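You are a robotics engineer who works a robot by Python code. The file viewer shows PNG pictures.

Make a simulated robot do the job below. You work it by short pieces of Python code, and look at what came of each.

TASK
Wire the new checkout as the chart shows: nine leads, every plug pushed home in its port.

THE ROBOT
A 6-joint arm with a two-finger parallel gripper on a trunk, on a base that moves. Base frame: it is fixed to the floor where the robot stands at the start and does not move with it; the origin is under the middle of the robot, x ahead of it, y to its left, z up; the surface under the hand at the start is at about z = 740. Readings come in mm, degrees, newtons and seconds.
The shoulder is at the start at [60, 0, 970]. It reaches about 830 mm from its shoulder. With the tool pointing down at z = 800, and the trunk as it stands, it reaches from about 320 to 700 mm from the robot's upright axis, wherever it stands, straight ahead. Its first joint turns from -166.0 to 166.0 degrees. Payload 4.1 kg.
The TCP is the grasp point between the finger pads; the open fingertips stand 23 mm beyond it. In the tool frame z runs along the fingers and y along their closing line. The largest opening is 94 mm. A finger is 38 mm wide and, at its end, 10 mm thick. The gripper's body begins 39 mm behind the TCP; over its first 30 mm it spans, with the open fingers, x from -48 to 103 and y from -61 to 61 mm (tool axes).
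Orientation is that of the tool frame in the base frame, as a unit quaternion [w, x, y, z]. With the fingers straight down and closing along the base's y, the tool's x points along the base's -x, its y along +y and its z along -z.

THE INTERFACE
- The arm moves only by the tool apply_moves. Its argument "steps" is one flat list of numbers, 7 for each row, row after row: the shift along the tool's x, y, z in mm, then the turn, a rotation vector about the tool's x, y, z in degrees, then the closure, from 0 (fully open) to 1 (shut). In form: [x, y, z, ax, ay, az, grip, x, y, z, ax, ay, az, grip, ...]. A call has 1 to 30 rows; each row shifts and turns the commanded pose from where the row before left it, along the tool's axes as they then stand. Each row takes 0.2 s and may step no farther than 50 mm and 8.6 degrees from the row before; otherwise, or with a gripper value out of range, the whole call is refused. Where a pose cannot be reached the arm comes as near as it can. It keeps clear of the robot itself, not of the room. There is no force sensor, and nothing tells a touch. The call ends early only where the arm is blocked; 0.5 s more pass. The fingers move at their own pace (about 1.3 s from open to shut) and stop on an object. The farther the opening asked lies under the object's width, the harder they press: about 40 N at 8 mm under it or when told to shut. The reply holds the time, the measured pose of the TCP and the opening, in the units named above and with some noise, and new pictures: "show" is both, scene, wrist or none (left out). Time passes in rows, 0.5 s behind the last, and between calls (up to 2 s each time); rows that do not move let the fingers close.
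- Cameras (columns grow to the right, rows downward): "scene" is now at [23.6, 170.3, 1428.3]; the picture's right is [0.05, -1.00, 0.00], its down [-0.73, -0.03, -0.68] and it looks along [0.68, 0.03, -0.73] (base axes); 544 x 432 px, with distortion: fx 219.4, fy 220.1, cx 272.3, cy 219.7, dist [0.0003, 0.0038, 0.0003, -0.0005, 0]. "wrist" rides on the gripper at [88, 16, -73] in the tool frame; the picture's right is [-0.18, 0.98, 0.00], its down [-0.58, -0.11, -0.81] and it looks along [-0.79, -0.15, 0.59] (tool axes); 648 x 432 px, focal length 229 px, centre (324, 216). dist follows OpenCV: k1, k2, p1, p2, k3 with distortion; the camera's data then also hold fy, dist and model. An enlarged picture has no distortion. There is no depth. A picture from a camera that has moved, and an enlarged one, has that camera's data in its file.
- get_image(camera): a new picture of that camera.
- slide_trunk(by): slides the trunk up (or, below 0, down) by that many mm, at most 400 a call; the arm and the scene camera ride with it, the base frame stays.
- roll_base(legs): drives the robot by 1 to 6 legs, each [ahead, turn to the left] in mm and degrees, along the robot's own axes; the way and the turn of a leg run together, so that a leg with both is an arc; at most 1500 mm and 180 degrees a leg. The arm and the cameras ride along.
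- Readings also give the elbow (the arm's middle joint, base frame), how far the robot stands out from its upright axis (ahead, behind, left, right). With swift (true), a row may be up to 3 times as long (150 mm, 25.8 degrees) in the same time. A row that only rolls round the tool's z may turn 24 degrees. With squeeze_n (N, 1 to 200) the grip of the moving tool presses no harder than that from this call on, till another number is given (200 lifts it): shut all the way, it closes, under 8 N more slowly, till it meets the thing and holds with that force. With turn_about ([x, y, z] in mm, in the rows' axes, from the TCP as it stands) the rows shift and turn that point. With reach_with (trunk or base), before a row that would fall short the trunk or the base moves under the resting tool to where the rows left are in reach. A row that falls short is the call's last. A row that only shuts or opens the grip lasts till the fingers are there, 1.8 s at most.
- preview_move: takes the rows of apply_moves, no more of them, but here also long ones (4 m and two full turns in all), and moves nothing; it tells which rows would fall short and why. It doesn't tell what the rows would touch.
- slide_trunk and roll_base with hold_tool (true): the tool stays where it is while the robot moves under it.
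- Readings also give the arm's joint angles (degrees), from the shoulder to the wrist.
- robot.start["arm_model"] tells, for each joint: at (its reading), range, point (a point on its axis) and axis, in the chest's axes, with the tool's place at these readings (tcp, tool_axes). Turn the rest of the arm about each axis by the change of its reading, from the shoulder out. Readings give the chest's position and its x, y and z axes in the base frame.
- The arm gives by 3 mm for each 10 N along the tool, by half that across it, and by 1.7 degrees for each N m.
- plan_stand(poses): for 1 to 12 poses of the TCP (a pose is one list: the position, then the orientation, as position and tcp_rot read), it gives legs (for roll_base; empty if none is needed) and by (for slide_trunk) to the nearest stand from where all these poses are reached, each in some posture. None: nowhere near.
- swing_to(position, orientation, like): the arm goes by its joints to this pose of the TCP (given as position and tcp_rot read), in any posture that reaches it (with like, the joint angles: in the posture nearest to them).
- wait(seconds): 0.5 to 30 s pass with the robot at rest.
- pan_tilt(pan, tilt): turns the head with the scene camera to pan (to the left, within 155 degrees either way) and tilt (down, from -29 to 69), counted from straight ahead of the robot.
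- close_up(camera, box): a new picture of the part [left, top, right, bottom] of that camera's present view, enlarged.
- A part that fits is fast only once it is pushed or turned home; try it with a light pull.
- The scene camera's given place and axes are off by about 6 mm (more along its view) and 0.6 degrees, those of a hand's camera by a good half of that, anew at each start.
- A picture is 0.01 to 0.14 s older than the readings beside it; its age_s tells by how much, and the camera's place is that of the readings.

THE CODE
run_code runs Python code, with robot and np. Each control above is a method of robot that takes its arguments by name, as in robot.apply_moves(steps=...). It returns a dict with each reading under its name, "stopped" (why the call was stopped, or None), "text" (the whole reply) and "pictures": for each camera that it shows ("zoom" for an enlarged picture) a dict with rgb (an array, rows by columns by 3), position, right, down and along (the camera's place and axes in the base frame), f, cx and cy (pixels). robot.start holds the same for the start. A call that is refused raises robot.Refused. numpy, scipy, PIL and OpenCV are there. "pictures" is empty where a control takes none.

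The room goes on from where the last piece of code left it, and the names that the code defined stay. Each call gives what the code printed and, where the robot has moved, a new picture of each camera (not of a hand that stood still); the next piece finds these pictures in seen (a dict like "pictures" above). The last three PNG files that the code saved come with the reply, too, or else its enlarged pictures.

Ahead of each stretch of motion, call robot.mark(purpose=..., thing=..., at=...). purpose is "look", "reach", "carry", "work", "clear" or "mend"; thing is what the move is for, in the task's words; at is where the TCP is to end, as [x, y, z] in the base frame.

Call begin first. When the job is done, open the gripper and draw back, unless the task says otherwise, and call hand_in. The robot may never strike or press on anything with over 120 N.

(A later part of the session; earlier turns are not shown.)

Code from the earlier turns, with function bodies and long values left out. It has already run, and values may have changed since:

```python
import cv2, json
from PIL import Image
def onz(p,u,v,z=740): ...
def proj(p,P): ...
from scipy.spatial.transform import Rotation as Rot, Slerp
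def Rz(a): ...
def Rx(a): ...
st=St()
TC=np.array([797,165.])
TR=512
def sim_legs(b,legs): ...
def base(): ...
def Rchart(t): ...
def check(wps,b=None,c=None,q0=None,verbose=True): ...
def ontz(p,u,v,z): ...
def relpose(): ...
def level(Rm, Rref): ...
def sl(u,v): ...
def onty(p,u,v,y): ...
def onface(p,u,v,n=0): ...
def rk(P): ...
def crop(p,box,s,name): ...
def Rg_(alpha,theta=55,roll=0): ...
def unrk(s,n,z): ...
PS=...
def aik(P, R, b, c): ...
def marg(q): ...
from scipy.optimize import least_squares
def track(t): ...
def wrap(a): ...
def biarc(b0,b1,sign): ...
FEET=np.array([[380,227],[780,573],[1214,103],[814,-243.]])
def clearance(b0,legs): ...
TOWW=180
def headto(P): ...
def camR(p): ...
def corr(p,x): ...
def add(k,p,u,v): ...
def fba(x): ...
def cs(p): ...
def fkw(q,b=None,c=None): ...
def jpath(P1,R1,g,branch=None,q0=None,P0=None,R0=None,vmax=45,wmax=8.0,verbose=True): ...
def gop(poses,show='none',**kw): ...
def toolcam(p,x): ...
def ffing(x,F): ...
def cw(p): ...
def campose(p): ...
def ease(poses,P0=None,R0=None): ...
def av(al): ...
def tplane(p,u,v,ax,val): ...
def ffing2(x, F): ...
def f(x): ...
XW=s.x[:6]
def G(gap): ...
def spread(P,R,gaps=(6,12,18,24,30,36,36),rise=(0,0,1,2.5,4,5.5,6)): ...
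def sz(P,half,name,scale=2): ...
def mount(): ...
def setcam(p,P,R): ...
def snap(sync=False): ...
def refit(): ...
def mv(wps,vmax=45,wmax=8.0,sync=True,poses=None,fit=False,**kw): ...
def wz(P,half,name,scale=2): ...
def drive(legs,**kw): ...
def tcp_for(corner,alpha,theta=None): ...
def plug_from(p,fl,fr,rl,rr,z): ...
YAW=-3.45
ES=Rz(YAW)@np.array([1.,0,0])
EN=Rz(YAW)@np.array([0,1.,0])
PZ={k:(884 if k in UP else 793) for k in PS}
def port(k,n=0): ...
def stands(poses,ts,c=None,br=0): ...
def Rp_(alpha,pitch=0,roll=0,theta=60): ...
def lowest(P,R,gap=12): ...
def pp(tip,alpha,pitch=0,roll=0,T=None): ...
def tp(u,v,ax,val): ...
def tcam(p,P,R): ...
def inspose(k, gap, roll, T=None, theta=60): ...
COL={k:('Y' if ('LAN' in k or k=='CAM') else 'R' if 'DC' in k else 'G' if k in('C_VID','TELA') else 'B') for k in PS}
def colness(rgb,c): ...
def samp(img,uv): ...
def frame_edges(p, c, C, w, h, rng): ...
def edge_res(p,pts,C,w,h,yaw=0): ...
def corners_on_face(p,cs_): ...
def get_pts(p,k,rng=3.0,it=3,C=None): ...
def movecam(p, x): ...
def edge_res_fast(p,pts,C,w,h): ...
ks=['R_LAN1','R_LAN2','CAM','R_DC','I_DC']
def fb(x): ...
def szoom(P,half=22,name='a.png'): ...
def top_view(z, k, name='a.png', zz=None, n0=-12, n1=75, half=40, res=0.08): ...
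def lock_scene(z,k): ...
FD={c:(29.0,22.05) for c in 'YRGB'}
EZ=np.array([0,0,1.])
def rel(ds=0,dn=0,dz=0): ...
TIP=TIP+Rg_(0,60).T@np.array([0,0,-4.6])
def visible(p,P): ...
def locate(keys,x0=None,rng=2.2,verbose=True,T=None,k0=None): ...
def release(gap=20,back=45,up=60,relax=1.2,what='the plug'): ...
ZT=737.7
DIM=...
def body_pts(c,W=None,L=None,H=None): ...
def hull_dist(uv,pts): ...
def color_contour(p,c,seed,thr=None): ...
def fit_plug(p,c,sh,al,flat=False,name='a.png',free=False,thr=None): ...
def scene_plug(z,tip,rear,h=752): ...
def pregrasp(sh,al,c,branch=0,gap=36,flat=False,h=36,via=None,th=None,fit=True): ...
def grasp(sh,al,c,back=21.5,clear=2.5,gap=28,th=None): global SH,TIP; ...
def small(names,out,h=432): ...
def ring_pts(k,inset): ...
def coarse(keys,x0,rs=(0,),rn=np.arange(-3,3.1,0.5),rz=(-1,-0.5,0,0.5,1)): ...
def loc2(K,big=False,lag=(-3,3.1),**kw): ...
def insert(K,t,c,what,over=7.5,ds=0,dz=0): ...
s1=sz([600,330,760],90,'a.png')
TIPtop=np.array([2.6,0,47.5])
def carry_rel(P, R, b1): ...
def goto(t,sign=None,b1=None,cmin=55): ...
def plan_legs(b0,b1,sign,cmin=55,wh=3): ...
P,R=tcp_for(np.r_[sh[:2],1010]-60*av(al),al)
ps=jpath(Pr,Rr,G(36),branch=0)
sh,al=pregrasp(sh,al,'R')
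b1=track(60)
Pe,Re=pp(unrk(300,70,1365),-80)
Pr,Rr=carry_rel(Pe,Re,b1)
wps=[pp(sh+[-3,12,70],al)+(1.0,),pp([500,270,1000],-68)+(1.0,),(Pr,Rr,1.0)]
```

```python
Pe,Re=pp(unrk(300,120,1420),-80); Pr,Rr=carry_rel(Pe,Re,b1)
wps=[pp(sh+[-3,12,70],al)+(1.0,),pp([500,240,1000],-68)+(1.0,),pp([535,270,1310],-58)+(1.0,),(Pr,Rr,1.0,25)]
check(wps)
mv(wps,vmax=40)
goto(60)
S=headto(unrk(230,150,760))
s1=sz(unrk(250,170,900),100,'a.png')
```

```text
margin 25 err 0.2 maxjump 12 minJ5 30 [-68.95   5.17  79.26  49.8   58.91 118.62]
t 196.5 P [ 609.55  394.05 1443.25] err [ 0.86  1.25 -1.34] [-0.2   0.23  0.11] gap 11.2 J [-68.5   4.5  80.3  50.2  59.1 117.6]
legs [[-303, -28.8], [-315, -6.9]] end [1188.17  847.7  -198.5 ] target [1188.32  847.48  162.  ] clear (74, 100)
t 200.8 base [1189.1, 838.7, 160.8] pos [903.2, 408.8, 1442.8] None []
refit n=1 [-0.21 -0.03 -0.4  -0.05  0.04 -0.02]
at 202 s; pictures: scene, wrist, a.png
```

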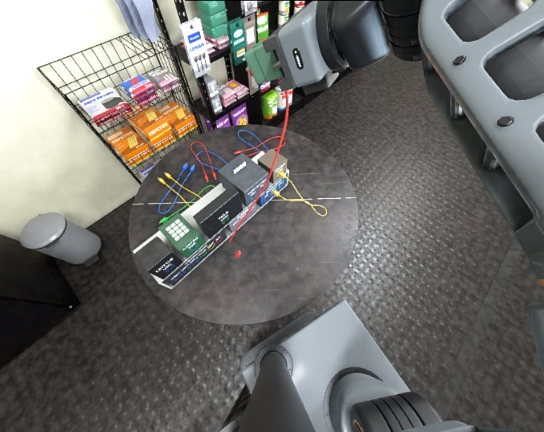

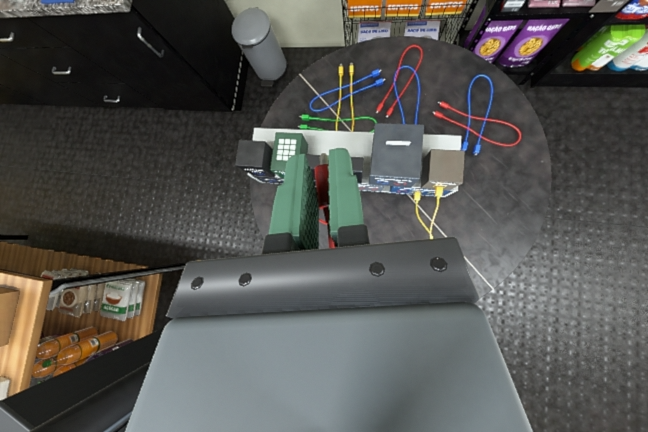

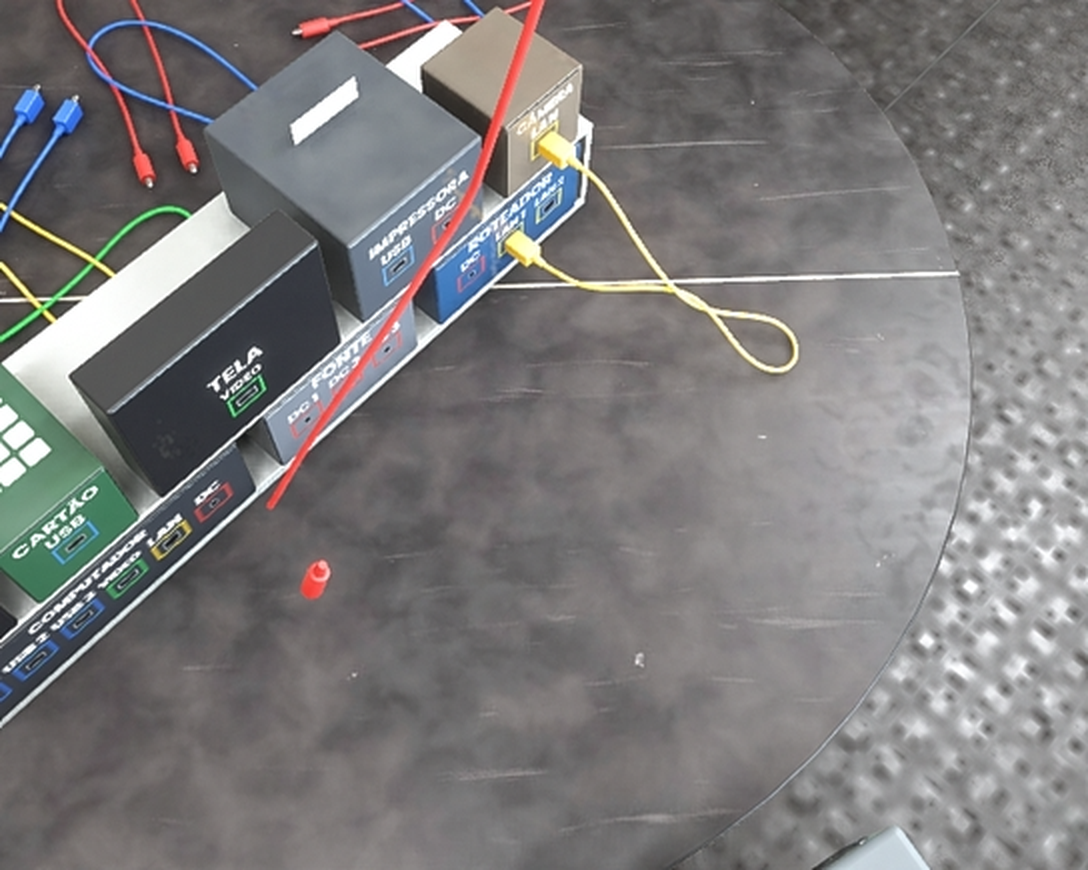

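```python
wps=[pp(unrk(305,80,1315),-80)+(1.0,30),pp(unrk(305,80,1290),-80)+(1.0,5)]
mv(wps)
P1,R1=inspose('R_DC',16,0)
wps=[pp(unrk(305,120,1230),-80)+(1.0,),pp(unrk(290,225,1130),-80)+(1.0,),pp(unrk(190,225,1020),-85)+(1.0,),pp(unrk(150,110,890),-92)+(1.0,),(P1+12*EN+15*EZ,R1,1.0),(P1,R1,1.0,15)]
check(wps)
mv(wps,vmax=32,fit=True)
K=['R_DC','I_DC','R_LAN2','F_DC3','I_USB']
st.x=np.array([0,1.5,0,0,0,-0.5]); t=loc2(K,big=True)
w2=wz(port('R_DC',8),70,'w.png',1)
zs=szoom(port('R_DC',20)); top_view(zs,'R_DC','t.png',n1=55)
wz(st.P+st.R@SH,54,'g2.png',1)
small(['g2.png','w.png','t.png'],'a.png')
```

```text
t 206.8 P [ 911.03  367.39 1313.25] err [-0.56  0.04 -0.1 ] [ 0.03  0.   -0.12] gap 11.2 J [-72.9   9.7  95.8  62.6  44.8  98.4]
margin 15 err 0.0 maxjump 11 minJ5 38 [-66.07  82.99  62.08 115.18  37.66  36.75]
t 212.5 P [756.15 313.71 813.72] err [ 0.09  0.35 -2.34] [ 0.16 -0.08 -0.  ] gap 11.2 J [-65.8  83.5  61.3 114.3  37.6  37.6]
refit n=3 [ 0.15  0.59 -0.95  0.06 -0.05 -0.04]
frames [('R_DC', 84), ('R_LAN2', 84), ('F_DC3', 84), ('I_USB', 44)] rms 0.91 x [-1.    2.87  0.53 -0.49 -0.43  0.12] TIP [ 0.29 18.31  0.17]
at 216 s; pictures: scene, wrist, a.png
```

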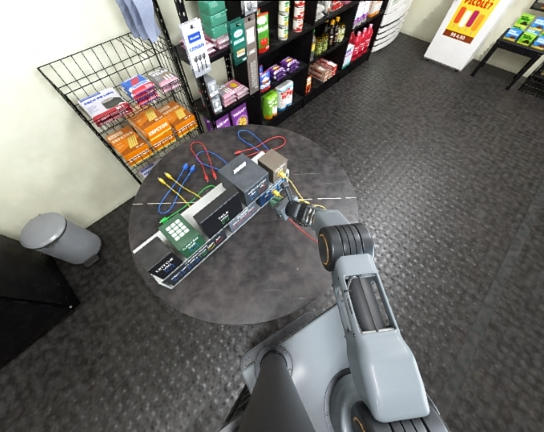

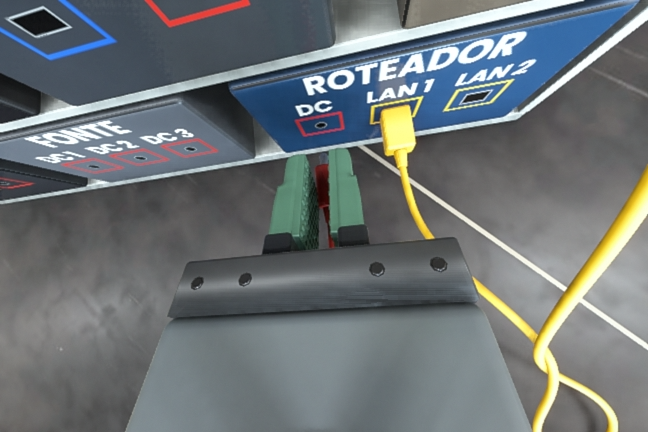

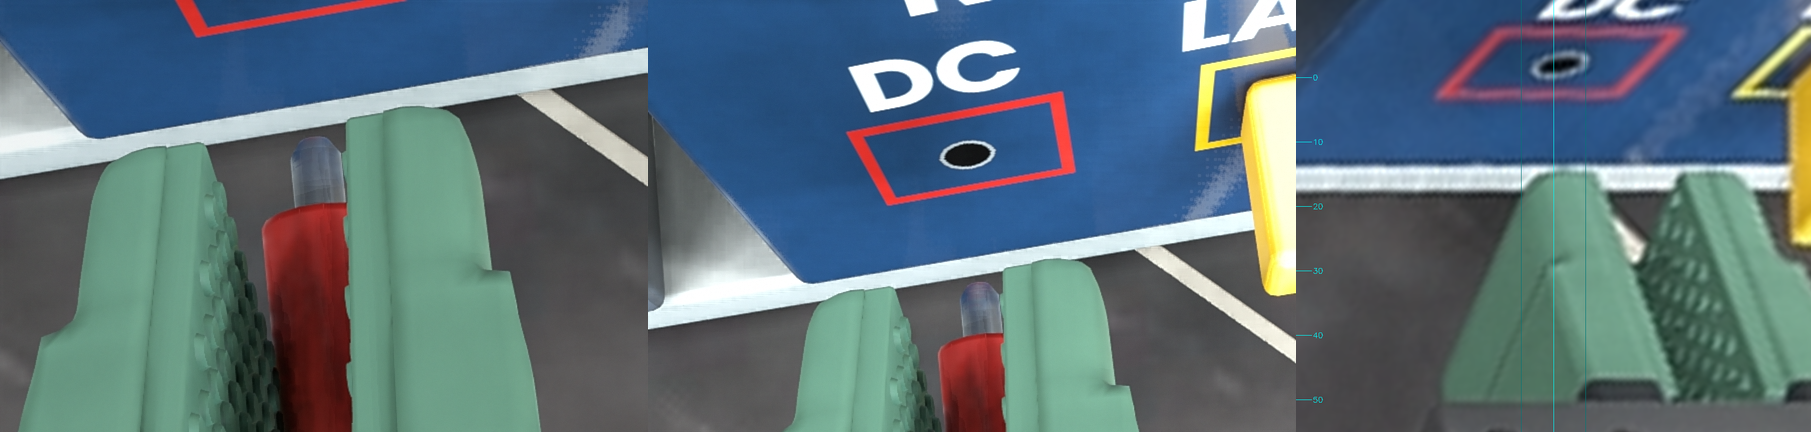

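```python
SIG={k:0.8 for k in PS}; SIG.update({k:0.25 for k in ks})
for k in ('C_USB1','C_USB2','C_USB3','C_VID','C_LAN','LEITOR','CARTAO'): SIG[k]=2.5
def locate(keys,x0=None,rng=2.4,verbose=True,T=None,k0=None,learn=False):
    x0=st.x.copy() if x0 is None else np.array(x0,float); Z=[]
    for k in keys:
        c=movecam(st.W,x0)
        if not visible(c,port(k)): continue
        w,h=FD[COL[k]]; uv=proj(c,np.array([port(k)+a*w/2*ES+b*h/2*EZ for a in(-1,1) for b in(-1,1)]))
        half=min(200,max(54,np.ptp(uv[:,0])*0.7,np.ptp(uv[:,1])*1.05)); u,v=uv.mean(0); hh=half*2/3
        u=min(max(u,half),648-half); v=min(max(v,hh),432-hh)
        z=setcam(robot.close_up(camera='wrist',box=[int(round(u-half)),int(round(v-hh)),int(round(u+half)),int(round(v+hh))])['pictures']['zoom'],st.P,st.R)
        Z.append((z,k))
    x=x0.copy(); off={k:np.zeros(2) for _,k in Z}
    pc=lambda k,o: port(k)+o[0]*ES+o[1]*EZ
    for it in range(2):
        D=[]
        for z,k in Z:
            pts=get_pts(movecam(z,x),k,rng+(SIG[k]>1)*1.5 if it==0 else 1.6,C=pc(k,off[k]))
            if len(pts)>=15: D.append((z,k,pts))
        if not D: print('no frames'); return None
        def f(y): return np.concatenate([edge_res_fast(movecam(z,y[:6]),pts,pc(k,y[6+2*i:8+2*i]),*FD[COL[k]])/0.8 for i,(z,k,pts) in enumerate(D)]+[y[6+2*i:8+2*i]/SIG[k] for i,(z,k,pts) in enumerate(D)]+[(y[:3]-x0[:3])/5,(y[3:6]-XR)/0.3])
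        s=least_squares(f,np.r_[x,np.concatenate([off[k] for _,k,_ in D])],loss='soft_l1'); x=s.x[:6]
        for i,(z,k,pts) in enumerate(D): off[k]=s.x[6+2*i:8+2*i]
    st.x=x; st.D=D
    Dm=Rot.from_rotvec(Rz(YAW)@np.radians(x[3:])).as_matrix(); c=movecam(st.W,x)
    st.vR=Dm@st.R; st.vP=c['position']+Dm@(st.P-st.W['position'])
    k0=keys[0] if k0 is None else k0
    tip=rk(st.vP+st.vR@(TIP if T is None else T))-rk(pc(k0,off.get(k0,np.zeros(2))))
    if verbose: print('frames',[(k,len(p))+((off[k].round(1).tolist(),) if learn else ()) for _,k,p in D],'rms %.2f'%np.std(s.fun[:sum(len(p) for _,_,p in D)]),'x',x,'TIP',tip)
    if learn:
        for _,k,p in D:
            if len(p)>=60: PS[k]+=off[k][0]; PZ[k]+=off[k][1]; SIG[k]=max(0.25,SIG[k]*0.5)
    return tip
XR=np.array([-0.2,-0.2,-0.4])
t=locate(['R_DC','R_LAN2','F_DC3','I_USB','F_DC2','F_DC1'],learn=True)
K=['R_DC','R_LAN2','F_DC3','F_DC2']
robot.mark(purpose='work', thing='push the red plug into router DC', at=list(rel(0,-t[1]-9,0)))
mv([(rel(-t[0],-t[1]+3.5,-t[2]),None,1.0)],vmax=7)
t=loc2(K)
w2=wz(port('R_DC',3),54,'a.png',2)
```

```text
frames [('R_DC', 84, [0.0, 0.0]), ('R_LAN2', 84, [0.2, 0.0]), ('F_DC3', 84, [-0.8, -0.1]), ('I_USB', 44, [-0.2, -0.0]), ('F_DC2', 84, [-0.8, -0.1]), ('F_DC1', 84, [-1.1, -0.1])] rms 0.09 x [-0.29  2.16  0.44 -0.29 -0.24  0.01] TIP [ 0.39 18.06 -0.19]
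t 217.0 P [755.03 299.79 812.96] err [-0.04 -1.35 -0.17] [ 0.11 -0.06  0.04] gap 11.2 J [-66.9  85.2  56.7 111.9  35.9  41.6]
frames [('R_DC', 61), ('R_LAN2', 84), ('F_DC3', 84), ('F_DC2', 84)] rms 0.17 x [ 0.28  0.77  1.72 -0.31 -0.26  0.02] TIP [0.62 2.07 1.29]
at 217 s; pictures: scene, wrist, a.png
```

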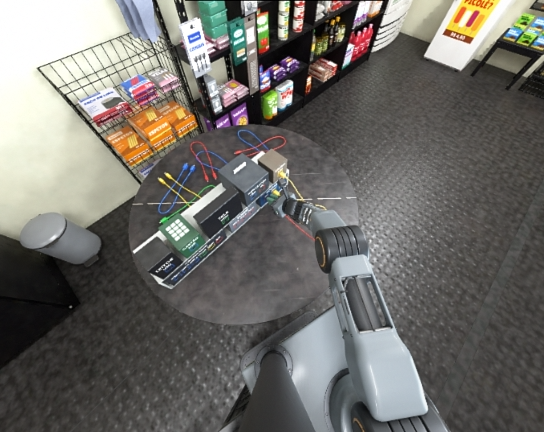

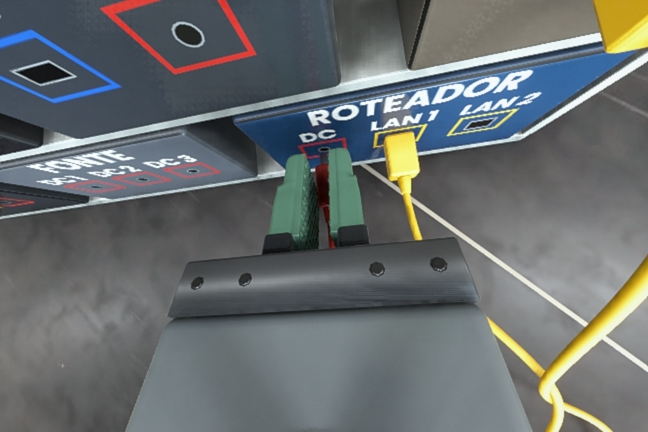

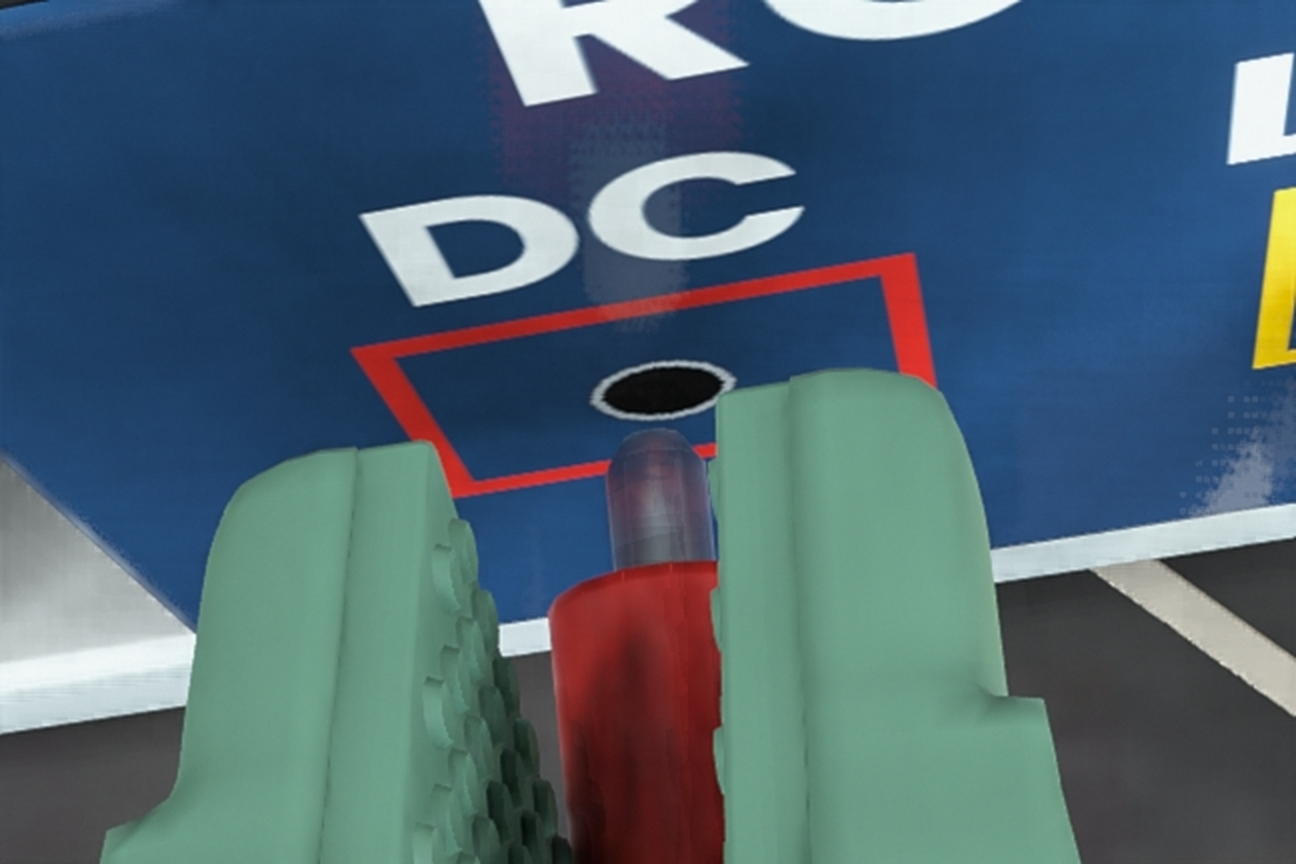

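```python
def insert(K,t,c,what,over=7.0,ds=0,dz=0,top=True):
    tl=DIM[c]['tl']-1.2; s0,z0=t[0]+ds,t[2]+dz
    robot.mark(purpose='work', thing='push home and try '+what, at=list(rel(-s0,-t[1]-tl,-z0)))
    P0=rel(-s0,-t[1],-z0); xn=st.x[1]   # commanded place with the tip at the face
    mv([(P0+min(3,t[1]-0.5)*EN,None,1.0,6),(P0-5.5*EN,None,1.0,3)],sync=False)
    t1=loc2(K,lag=(-2,6.1))
    if t1 is None or t1[1]>-2.6:
        print('NOT ENTERED'); wz(port(K[0],5),54,'a.png'); return False
    st.P0=P0
    mv([(P0-(tl+over)*EN,None,1.0,3)],sync=False)
    t2=loc2(K,lag=(-1,10.1))
    st.pull=2.2
    mv([(P0+(t2[1]+st.pull)*EN,None,1.0,3.5)],sync=False)
    t3=loc2(K,lag=(-12,0))
    print('depth pressed %.2f, pulled %.2f'%(t2[1],t3[1]))
    wz(port(K[0],8),54,'w.png',1)
    if top: top_view(szoom(port(K[0],20)),K[0],'t.png',n1=55); small(['w.png','t.png'],'a.png')
    else: small(['w.png'],'a.png')
    return t2,t3
res=insert(K,t,'R','the red plug in router DC',top=False)
```

```text
t 218.4 P [753.95 292.26 811.67] err [ 0.26  1.57 -0.2 ] [ 0.24 -0.17 -0.13] gap 11.2 J [-67.3  86.2  54.6 110.9  35.   43.3]
frames [('R_DC', 35), ('R_LAN2', 84), ('F_DC3', 84), ('F_DC2', 84)] rms 0.15 x [ 0.77  2.86  1.46 -0.13 -0.26 -0.16] TIP [ 2.01 -3.03 -0.43]
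t 219.5 P [753.36 282.48 811.67] err [-0.64  4.    0.37] [ 0.43 -0.09 -0.2 ] gap 11.2 J [-67.8  87.5  51.7 108.9  34.   46.1]
frames [('R_DC', 16), ('R_LAN2', 84), ('F_DC3', 84), ('F_DC2', 84)] rms 0.08 x [ 0.88  5.6   1.53  0.   -0.21 -0.16] TIP [ 2.53 -9.76 -0.52]
t 220.5 P [753.83 290.21 811.67] err [-0.79 -3.91  0.13] [-0.08  0.11 -0.19] gap 11.2 J [-67.6  87.1  52.7 110.7  34.6  44. ]
frames [('R_DC', 17), ('R_LAN2', 84), ('F_DC3', 84), ('F_DC2', 84)] rms 0.07 x [ 1.28 -1.12  1.17 -0.43 -0.05 -0.15] TIP [ 2.56 -9.79 -0.49]
depth pressed -9.76, pulled -9.79
at 220 s; pictures: scene, wrist, a.png
```

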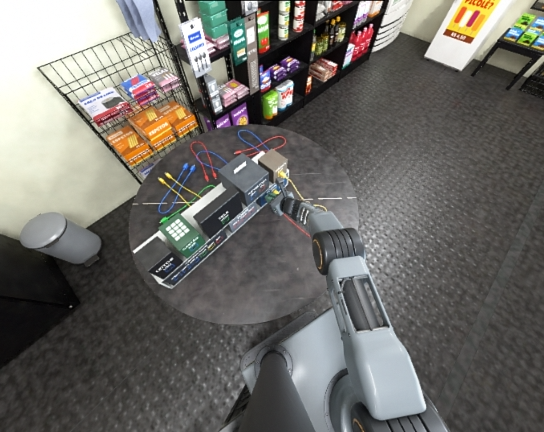

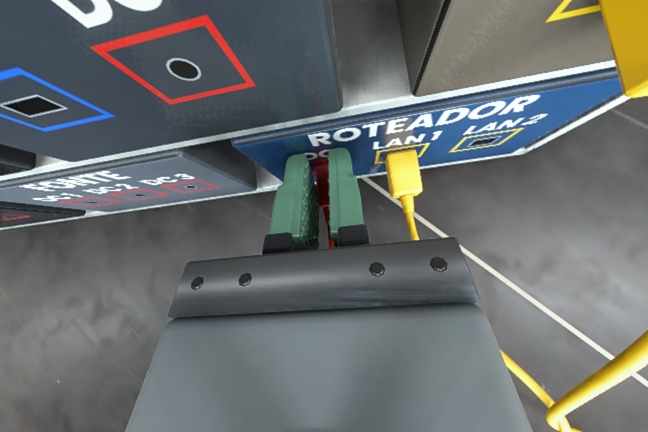

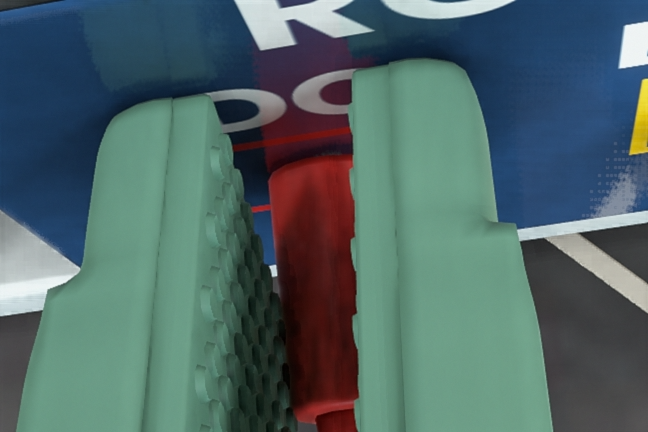

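```python
release(gap=20,relax=2.8,back=35,up=110,what='the red plug in router DC')
s1=sz(unrk(260,180,760),70,'a.png')
```

```text
t 223.3 P [756.54 334.93 949.22] err [ 0.89 -0.41 -1.08] [-0.06  0.13 -0.27] gap 20.5 J [-64.6  59.7  82.7 110.4  37.3  41.4]
at 223 s; pictures: scene, wrist, a.png
```

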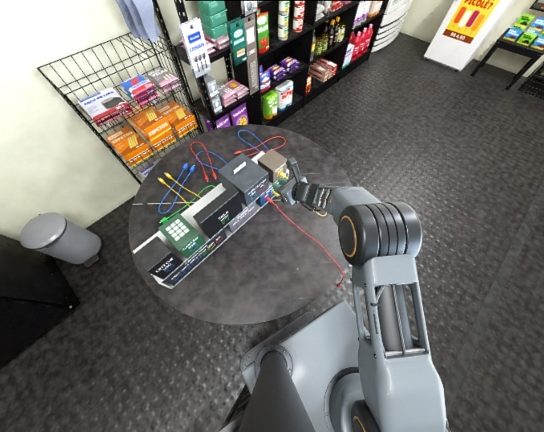

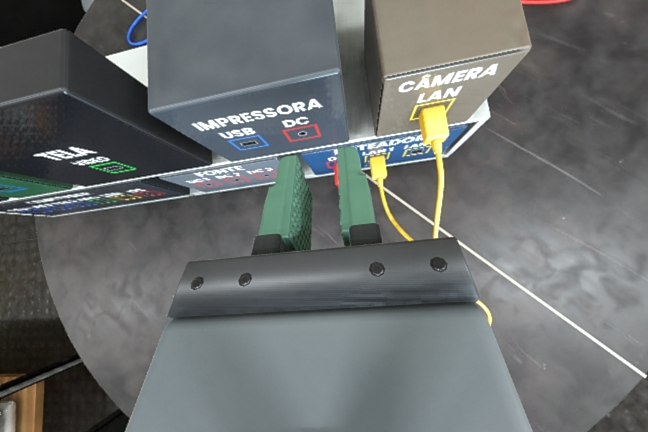

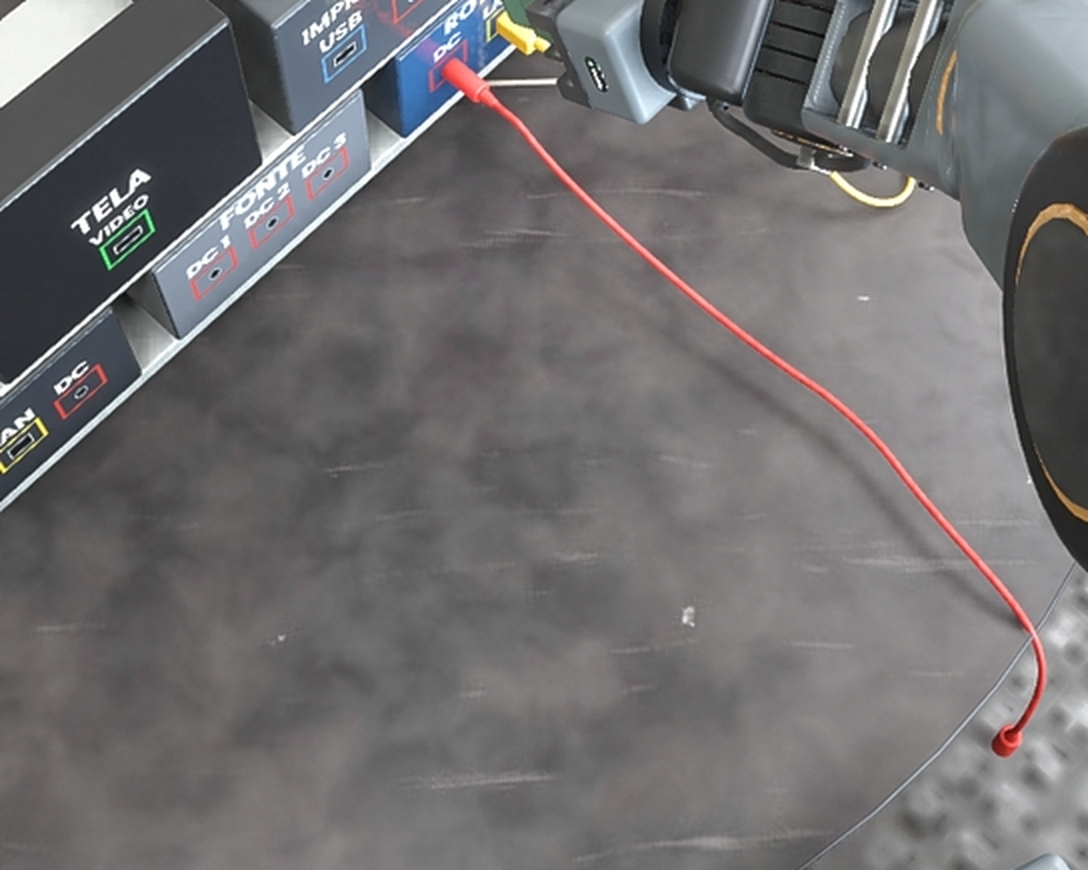

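```python
pa=onz(s1,1030/2,630/2,ZT+2.5); pb=onz(s1,985/2,570/2,ZT+7); print(pa,pb,np.linalg.norm(pa[:2]-TC))
d=pa-pb; alc=np.degrees(np.arctan2(d[1],d[0])); Cg=pa-28*av(alc); print(Cg,alc)
R=Rg_(alc,0); P=np.r_[Cg[:2],ZT+23+45]
robot.mark(purpose='mend', thing='the red lead hanging over the rim', at=list(P-45*EZ))
ps=jpath(P+40*EZ,R,G(30),branch=0); print([np.round(p[0]) for p in ps[::3]],min(min(lowest(p,R_,36)) for p,R_,g in ps))
mv([(P,R,G(30))],poses=ps,fit=True)
wk=wz(Cg,90,'a.png',1)
```

```text
[798.44 681.8  740.2 ] [788.26 647.39 744.7 ] 516.8015670876422
[790.5  654.95 740.2 ] 73.52768607418294
q [-64.6  59.7  82.7 110.4  37.3  41.4] -> [-49.98  49.11 112.95   0.    17.95 -42.75] rows 25 marg 13 minz 846
[array([760., 346., 940.]), array([769., 383., 916.]), array([776., 423., 895.]), array([781., 467., 877.]), array([785., 509., 864.]), array([787., 550., 855.]), array([788., 589., 849.]), array([789., 623., 847.]), array([790., 655., 846.])] 820.8469043478968
t 229.4 P [790.5  654.95 805.7 ] err [-1.62 -1.18 -0.34] [ 0.14 -0.22 -0.24] gap 30.4 J [-49.8  56.3 108.8   0.1  15.1 -43. ]
refit n=6 [-0.02 -0.53 -0.33 -0.01 -0.   -0.02]
at 229 s; pictures: scene, wrist, a.png
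```

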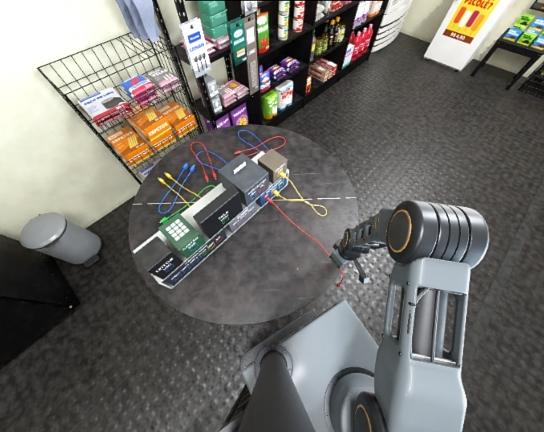

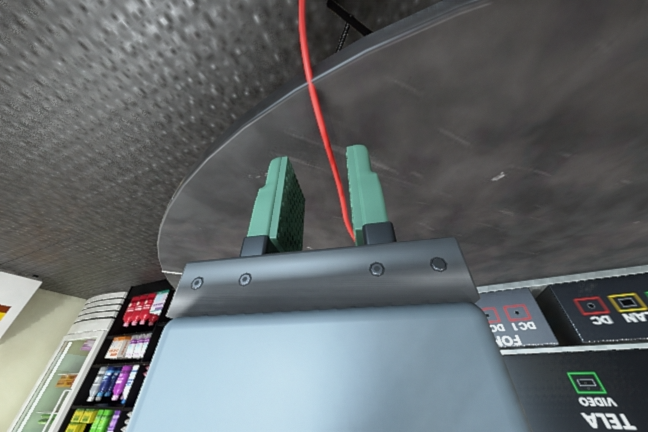

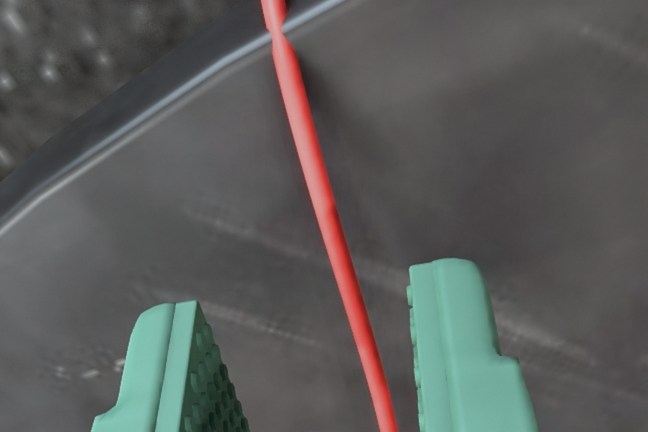

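```python
qa=onz(wk,277,37,ZT+1.5); qb=onz(wk,330,210,ZT+4); d=qa-qb; alc=np.degrees(np.arctan2(d[1],d[0])); Cg=qa-25*av(alc); print(qa,qb,alc)
R=Rg_(alc,0); P=np.r_[Cg[:2],ZT+23+1.5]
mv([(P+8*EZ,R,G(24)),(P,R,G(24),8)],vmax=25)
mv([(P,R,1.0)],sync=False)
wps=[(P+[0,0,110],R,1.0),(np.array([815,590,ZT+215]),Rg_(40,0),1.0),(np.array([900,440,ZT+200]),Rg_(-40,0),1.0),(np.array([900,440,ZT+165]),Rg_(-45,0),1.0,12)]
check(wps)
mv(wps,vmax=28,wmax=7)
s1=sz([920,420,760],60,'a.png',1)
```

```text
[798.77 686.7  739.2 ] [792.73 656.29 741.7 ] 78.7767466399823
t 230.3 P [793.9  662.18 762.2 ] err [-0.1  -0.9   0.27] [ 0.11 -0.04 -0.21] gap 24.3 J [-49.2  63.2 106.    0.1  10.8 -48.8]
t 231.3 P [793.9  662.18 762.2 ] err [-0.41 -0.58  0.28] [ 0.12 -0.01 -0.22] gap 2.9 J [-49.2  63.2 106.   -0.1  10.8 -48.6]
margin 31 err 0.1 maxjump 10 minJ5 13 [-80.17  48.26  97.03  -0.    34.71 105.96]
t 237.0 P [900.  440.  902.7] err [0.65 0.73 0.1 ] [-0.05 -0.18  0.18] gap 2.7 J [-80.   48.3  96.9   0.2  34.9 105.4]
at 237 s; pictures: scene, wrist, a.png
```

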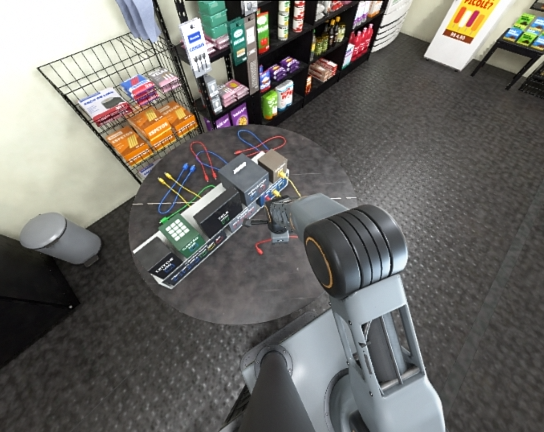

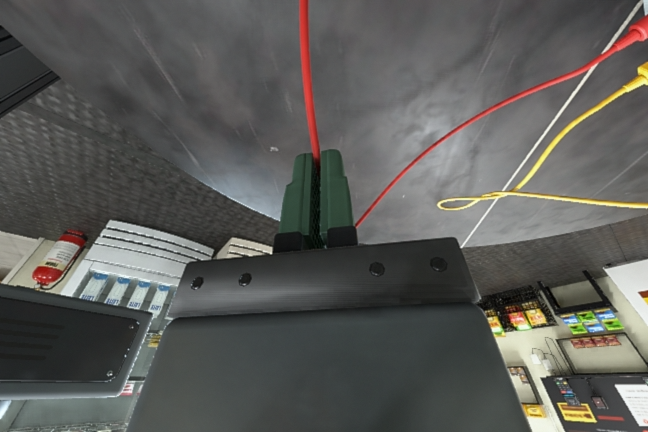

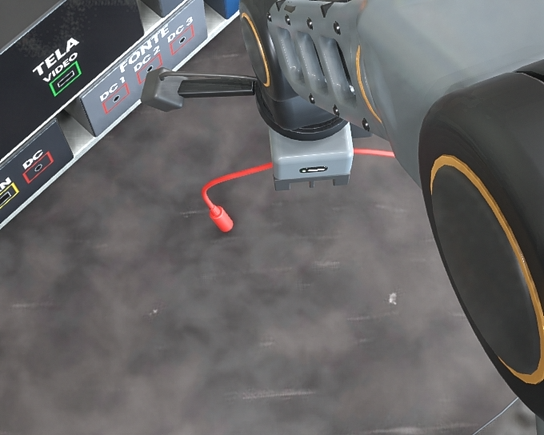

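```python
R=Rg_(-50,0)
wps=[(np.array([888,455,ZT+125]),R,1.0,15),(np.array([850,500,ZT+60]),R,1.0,20),(np.array([845,505,ZT+32]),R,1.0,15),(np.array([845,505,ZT+32]),R,G(30)),(np.array([845,505,ZT+95]),R,G(36),30)]
check(wps)
mv(wps)
s1=sz([920,440,760],60,'a.png')
```

```text
margin 48 err 0.0 maxjump 3 minJ5 21 [-70.1   56.14  98.65  -0.01  25.21 100.9 ]
t 241.1 P [845.  505.  832.7] err [0.11 1.77 2.01] [-0.08 -0.14 -0.15] gap 36.2 J [-69.8  55.9  98.8   0.2  25.3 100.4]
at 241 s; pictures: scene, wrist, a.png
```

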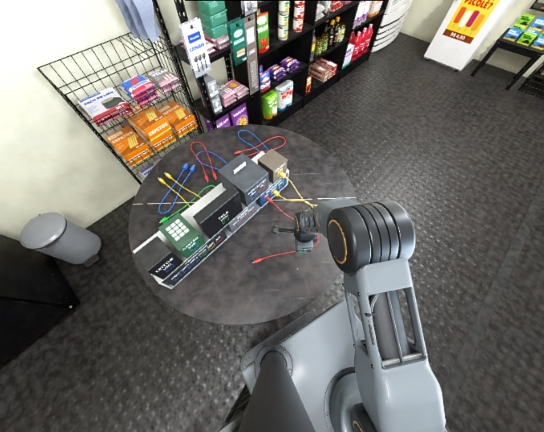

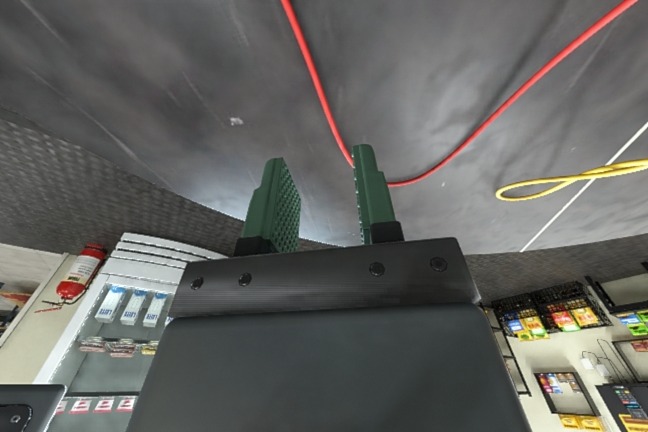

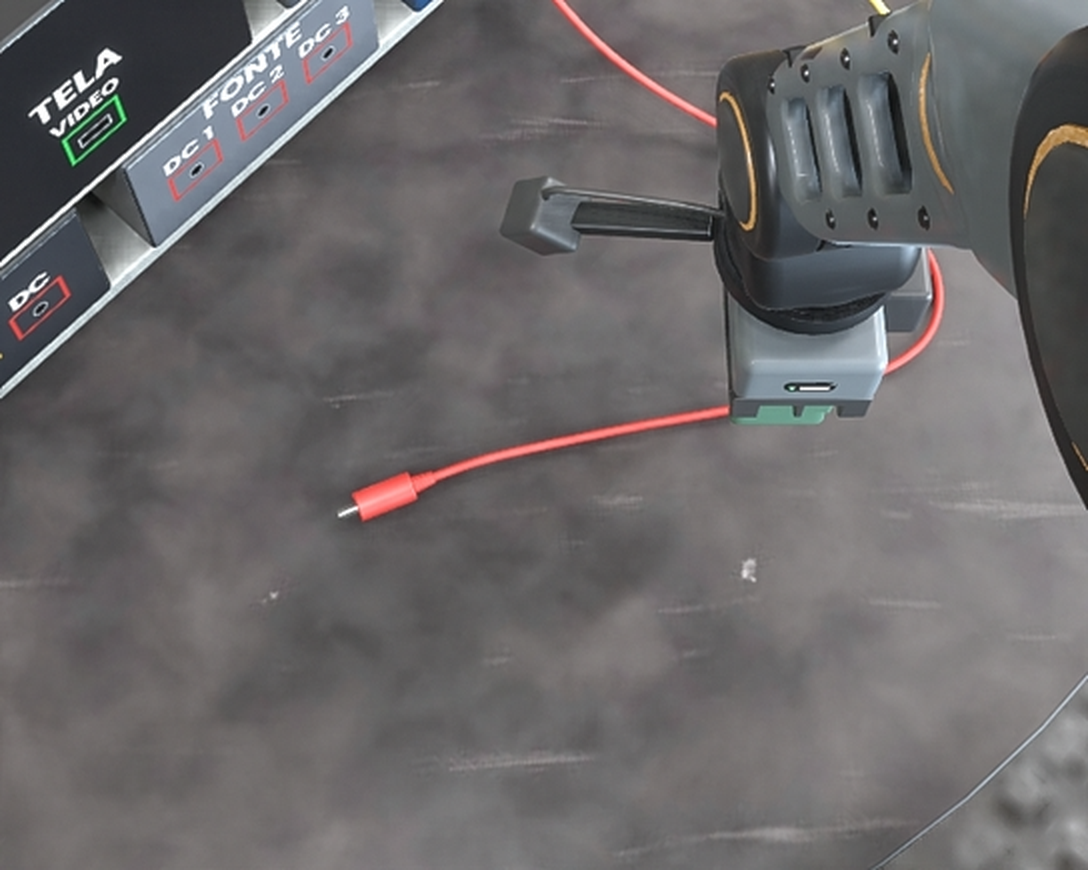

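```python
sh,al=scene_plug(s1,(339,515),(412,485),746)
robot.mark(purpose='reach', thing='the other plug of the red lead (power supply DC 3)', at=list(sh+[0,0,20]))
sh,al=pregrasp(sh,al,'R')
```

```text
scene plug [991.29 396.55 746.  ] -27.1 len 34.5
q [-69.8  55.9  98.8   0.2  25.3 100.4] -> [-70.13  72.63  81.91  65.97  68.04  26.97] rows 11 marg 33 minz 813
lowest on the way 778
t 244.4 P [962.42 411.3  801.65] err [ 0.95 -1.05  0.55] [ 0.05 -0.01  0.24] gap 36.2 J [-70.1  78.7  76.5  65.8  67.9  26.4]
refit n=10 [ 0.25  0.09  0.36  0.01 -0.03  0.01]
plug shoulder [993.56 398.41] alpha -28.3 dW -0.07 dL 0.33 inliers 454
at 244 s; pictures: scene, wrist, a.png
```

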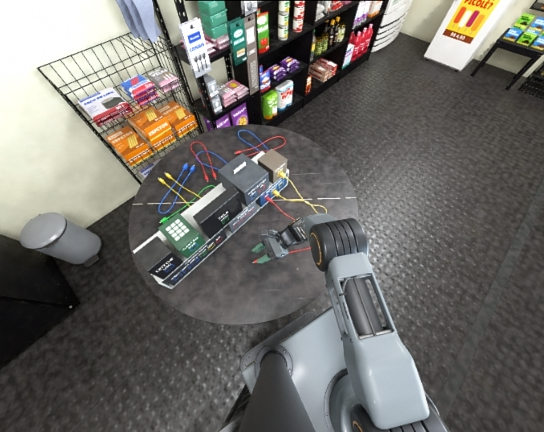

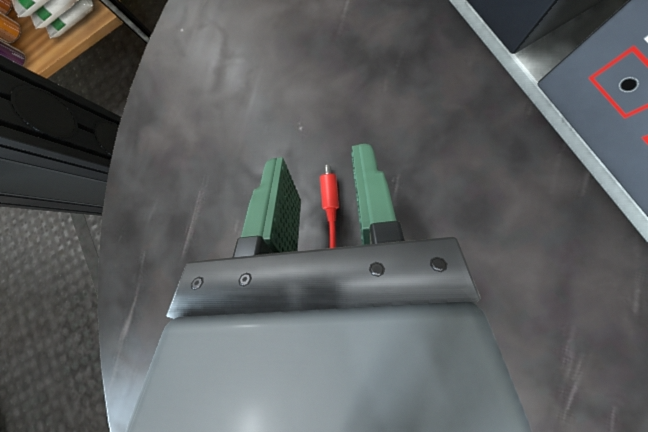

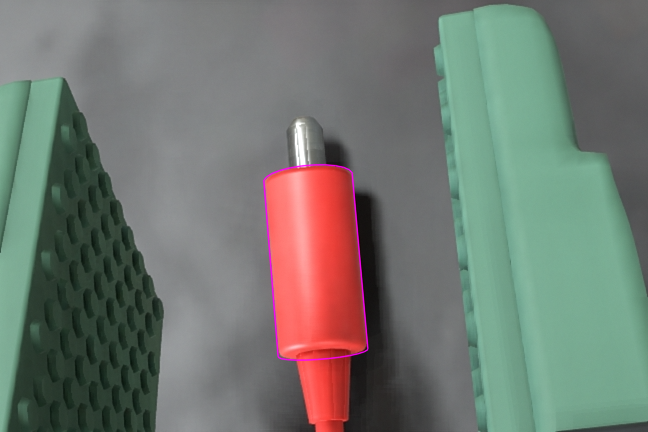

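```python
def approach(k,roll,K,via,gap=9,top=False,learn=True,theta=60):
    P1,R1=inspose(k,gap,roll,theta=theta)
    wps=list(via)+[(P1+22*EN+12*EZ,R1,1.0),(P1,R1,1.0,14)]
    w,e,j=check(wps); assert w>0 and e<1 and j<25
    mv(wps,vmax=32)
    t=loc2(K,big=True,learn=learn)
    wz(port(k,5),60,'w.png',1)
    if top: top_view(szoom(port(k,20)),k,'t.png',n1=55)
    import os
    small([n for n in('g.png','w.png','t.png') if os.path.exists(n)],'a.png')
    return t
import os
for n in ('g.png','w.png','t.png','g2.png'):
    if os.path.exists(n): os.remove(n)
grasp(sh,al,'R',back=20.3,clear=1.8)
robot.mark(purpose='carry', thing='the red plug, to power supply DC 3', at=list(inspose('F_DC3',9,0)[0]))
K=['F_DC3','F_DC2','F_DC1','I_USB','C_DC']
t=approach('F_DC3',0,K,[pp(sh+[0,0,45],al)+(1.0,),pp(unrk(290,70,815),-75)+(1.0,)])
```

```text
t 245.6 P [966.5  412.95 767.45] err [-0.46 -0.58  0.83] [ 0.08 -0.06  0.01] gap 28.1 J [-70.2  84.   72.7  67.5  66.8  25.2]
t 246.4 P [966.5  412.95 767.45] err [ 0.38 -1.41  0.43] [-0.15  0.26  0.1 ] gap 11.7 J [-70.2  83.8  73.1  67.8  66.5  24.5]
TIP [ 0.01  0.   46.43]
margin 27 err 0.0 maxjump 9 minJ5 40 [-75.21  76.63  78.34 136.53  39.77  19.63]
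t 249.5 P [850.69 301.5  813.69] err [-1.14 -1.05  0.01] [-0.16 -0.2   0.04] gap 11.7 J [-74.9  76.8  77.9 135.7  39.8  20.4]
frames [('F_DC3', 84, [0.0, -0.0]), ('F_DC2', 84, [0.1, -0.0]), ('F_DC1', 84, [0.1, 0.0]), ('C_DC', 84, [-1.5, 0.0])] rms 0.09 x [-1.48  1.76  2.02 -0.58 -0.33 -0.06] TIP [-0.76  9.32  2.75]
at 250 s; pictures: scene, wrist, a.png
```

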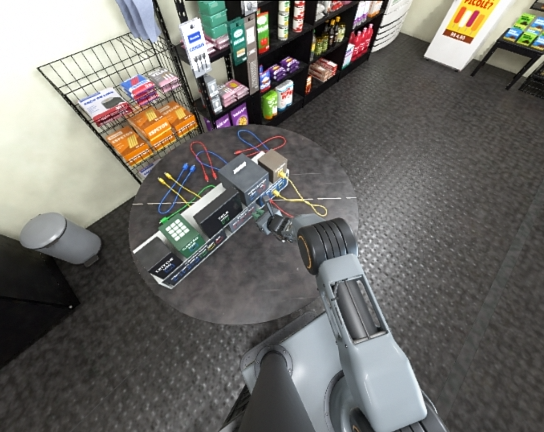

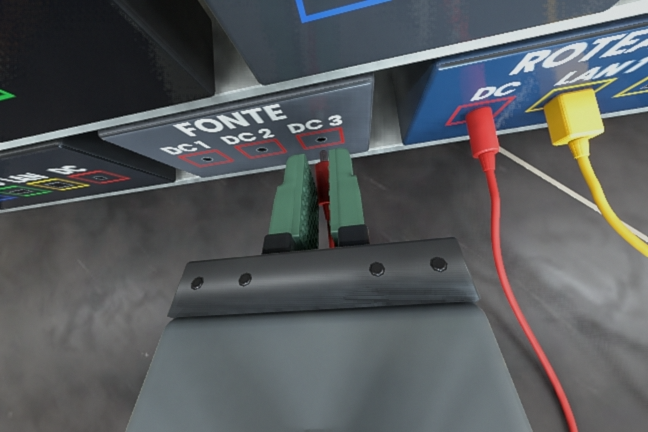

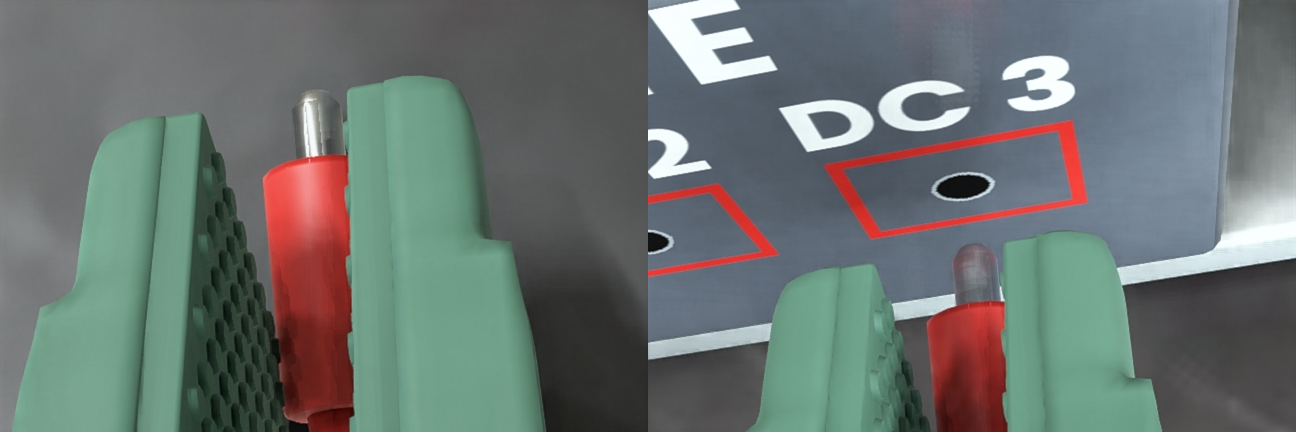

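```python
def inhand(p,c,SH0,theta=60,flat=False,name=None,thr=None):
    cam=toolcam(p,XW); M=Rg_(0,theta); cam['rgb']=p['rgb']
    pts,mm=color_contour(cam,c,proj(cam,SH0+M.T@np.array([-12,0,0.])),thr)
    B=body_pts(c)@Rx(90 if flat else 0).T
    def model(x): return proj(cam,(B@Rz(x[2]).T+[x[0],0,x[1]])@M+SH0)
    ur=proj(cam,SH0+M.T@np.array([-8,-2.0,5]))[0]; vr=proj(cam,SH0+M.T@np.array([-17,5,0]))[1]
    pts=pts[(pts[:,0]<ur)&(pts[:,1]<vr)]
    x=np.zeros(3)
    for lim in (30,10,4):
        dd,_=hull_dist(model(x),pts); use=pts[np.abs(dd)<lim]
        s=least_squares(lambda x:np.r_[hull_dist(model(x),use)[0]+0.5,x[2]*8],x,loss='cauchy',f_scale=1.0); x=s.x
    dd,V=hull_dist(model(x),pts)
    if name:
        im=p['rgb'].copy(); cv2.polylines(im,[np.int32(V*16-8)],True,(255,0,255),1,cv2.LINE_AA,4); Image.fromarray(im).save(name)
    print('in hand: ahead %.2f up %.2f yaw %.2f n %d'%(*x,(np.abs(dd)<1.5).sum())); return x
M60=Rg_(0,60)
SHprev=np.array([-0.28,0,46.02])-M60.T@np.array([9.5,0,0])
inhand(w2,'R',SHprev,name='w.png'); inhand(st.wg,'R',SH,name='g.png')
now=wz(st.P+st.R@SH,54,'t.png',1); inhand(now,'R',SH,name='t.png')
small(['w.png','g.png','t.png'],'a.png')
print(M60@SHprev,M60@SH)
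```

```text
in hand: ahead -1.04 up 0.23 yaw -0.01 n 160
in hand: ahead 0.73 up -0.70 yaw -0.07 n 239
in hand: ahead 0.56 up -0.29 yaw 0.29 n 179
[ 30.21   0.   -23.25] [ 30.72  -0.   -23.2 ]
at 250 s; pictures: a.png
```

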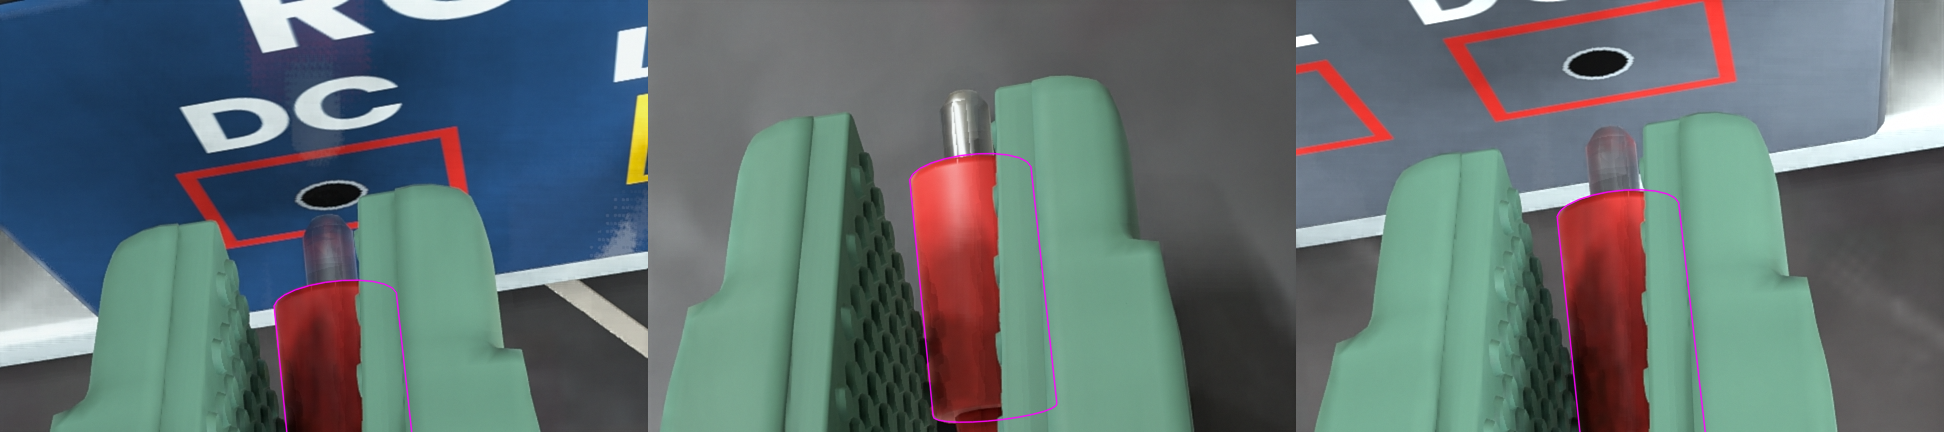

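```python
def fix_inhand(c,theta=60,flat=False,name='g.png',thr=None):
    global SH,TIP
    M=Rg_(0,theta); p=wz(st.P+st.R@SH,54,name,1); x=inhand(p,c,SH,theta,flat,name,thr)
    if abs(x[0])<4 and abs(x[1])<4: SH=SH+M.T@np.array([x[0],0,x[1]]); TIP=SH+M.T@np.array([DIM[c]['tl'],0,0])
    else: print('in-hand fit not used')
def insert(K,t,c,what,over=7.0,ds=0,dz=0,top=True):
    tl=DIM[c]['tl']-1.2; s0,z0=t[0]+ds,t[2]+dz; k0=K[0]; KO=K[1:] if len(K)>2 else K
    robot.mark(purpose='work', thing='push home and try '+what, at=list(rel(-s0,-t[1]-tl,-z0)))
    P0=rel(-s0,-t[1],-z0)   # commanded place with the tip at the face
    mv([(P0+min(3,t[1]-0.5)*EN,None,1.0,6),(P0-5.5*EN,None,1.0,3)],sync=False)
    t1=loc2(KO,lag=(-2,6.1),k0=k0)
    if t1 is None or t1[1]>-2.6:
        print('NOT ENTERED'); wz(port(k0,5),54,'a.png'); return False
    st.P0=P0
    mv([(P0-(tl+over)*EN,None,1.0,3)],sync=False)
    t2=loc2(KO,lag=(-1,10.1),k0=k0)
    st.pull=2.0
    mv([(P0+(t2[1]+st.pull)*EN,None,1.0,3.5)],sync=False)
    t3=loc2(KO,lag=(-12,0),k0=k0)
    print('depth pressed %.2f, pulled %.2f'%(t2[1],t3[1]))
    wz(port(k0,8),54,'w.png',1)
    if top: top_view(szoom(port(k0,20)),k0,'t.png',n1=55); small(['w.png','t.png'],'a.png')
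    else: small(['w.png'],'a.png')
    return t2,t3
fix_inhand('R'); os.remove('g.png')
t=locate(K)
res=insert(K,t,'R','the red plug in power supply DC 3',top=False)
```

```text
in hand: ahead 0.58 up -0.38 yaw 0.21 n 175
frames [('F_DC3', 84), ('F_DC2', 84), ('F_DC1', 84), ('C_DC', 84)] rms 0.09 x [-1.44  1.77  2.03 -0.58 -0.32 -0.07] TIP [-0.76  8.74  2.4 ]
t 250.8 P [850.59 287.24 811.29] err [-1.36  2.54  0.81] [-0.1  -0.19  0.01] gap 11.7 J [-75.7  78.3  74.6 135.   38.2  22.1]
frames [('F_DC2', 82), ('F_DC1', 84), ('C_DC', 84)] rms 0.16 x [-1.26  5.46  2.56 -0.58 -0.22 -0.12] TIP [-0.11 -1.82  0.49]
NOT ENTERED
at 251 s; pictures: scene, wrist, a.png
```

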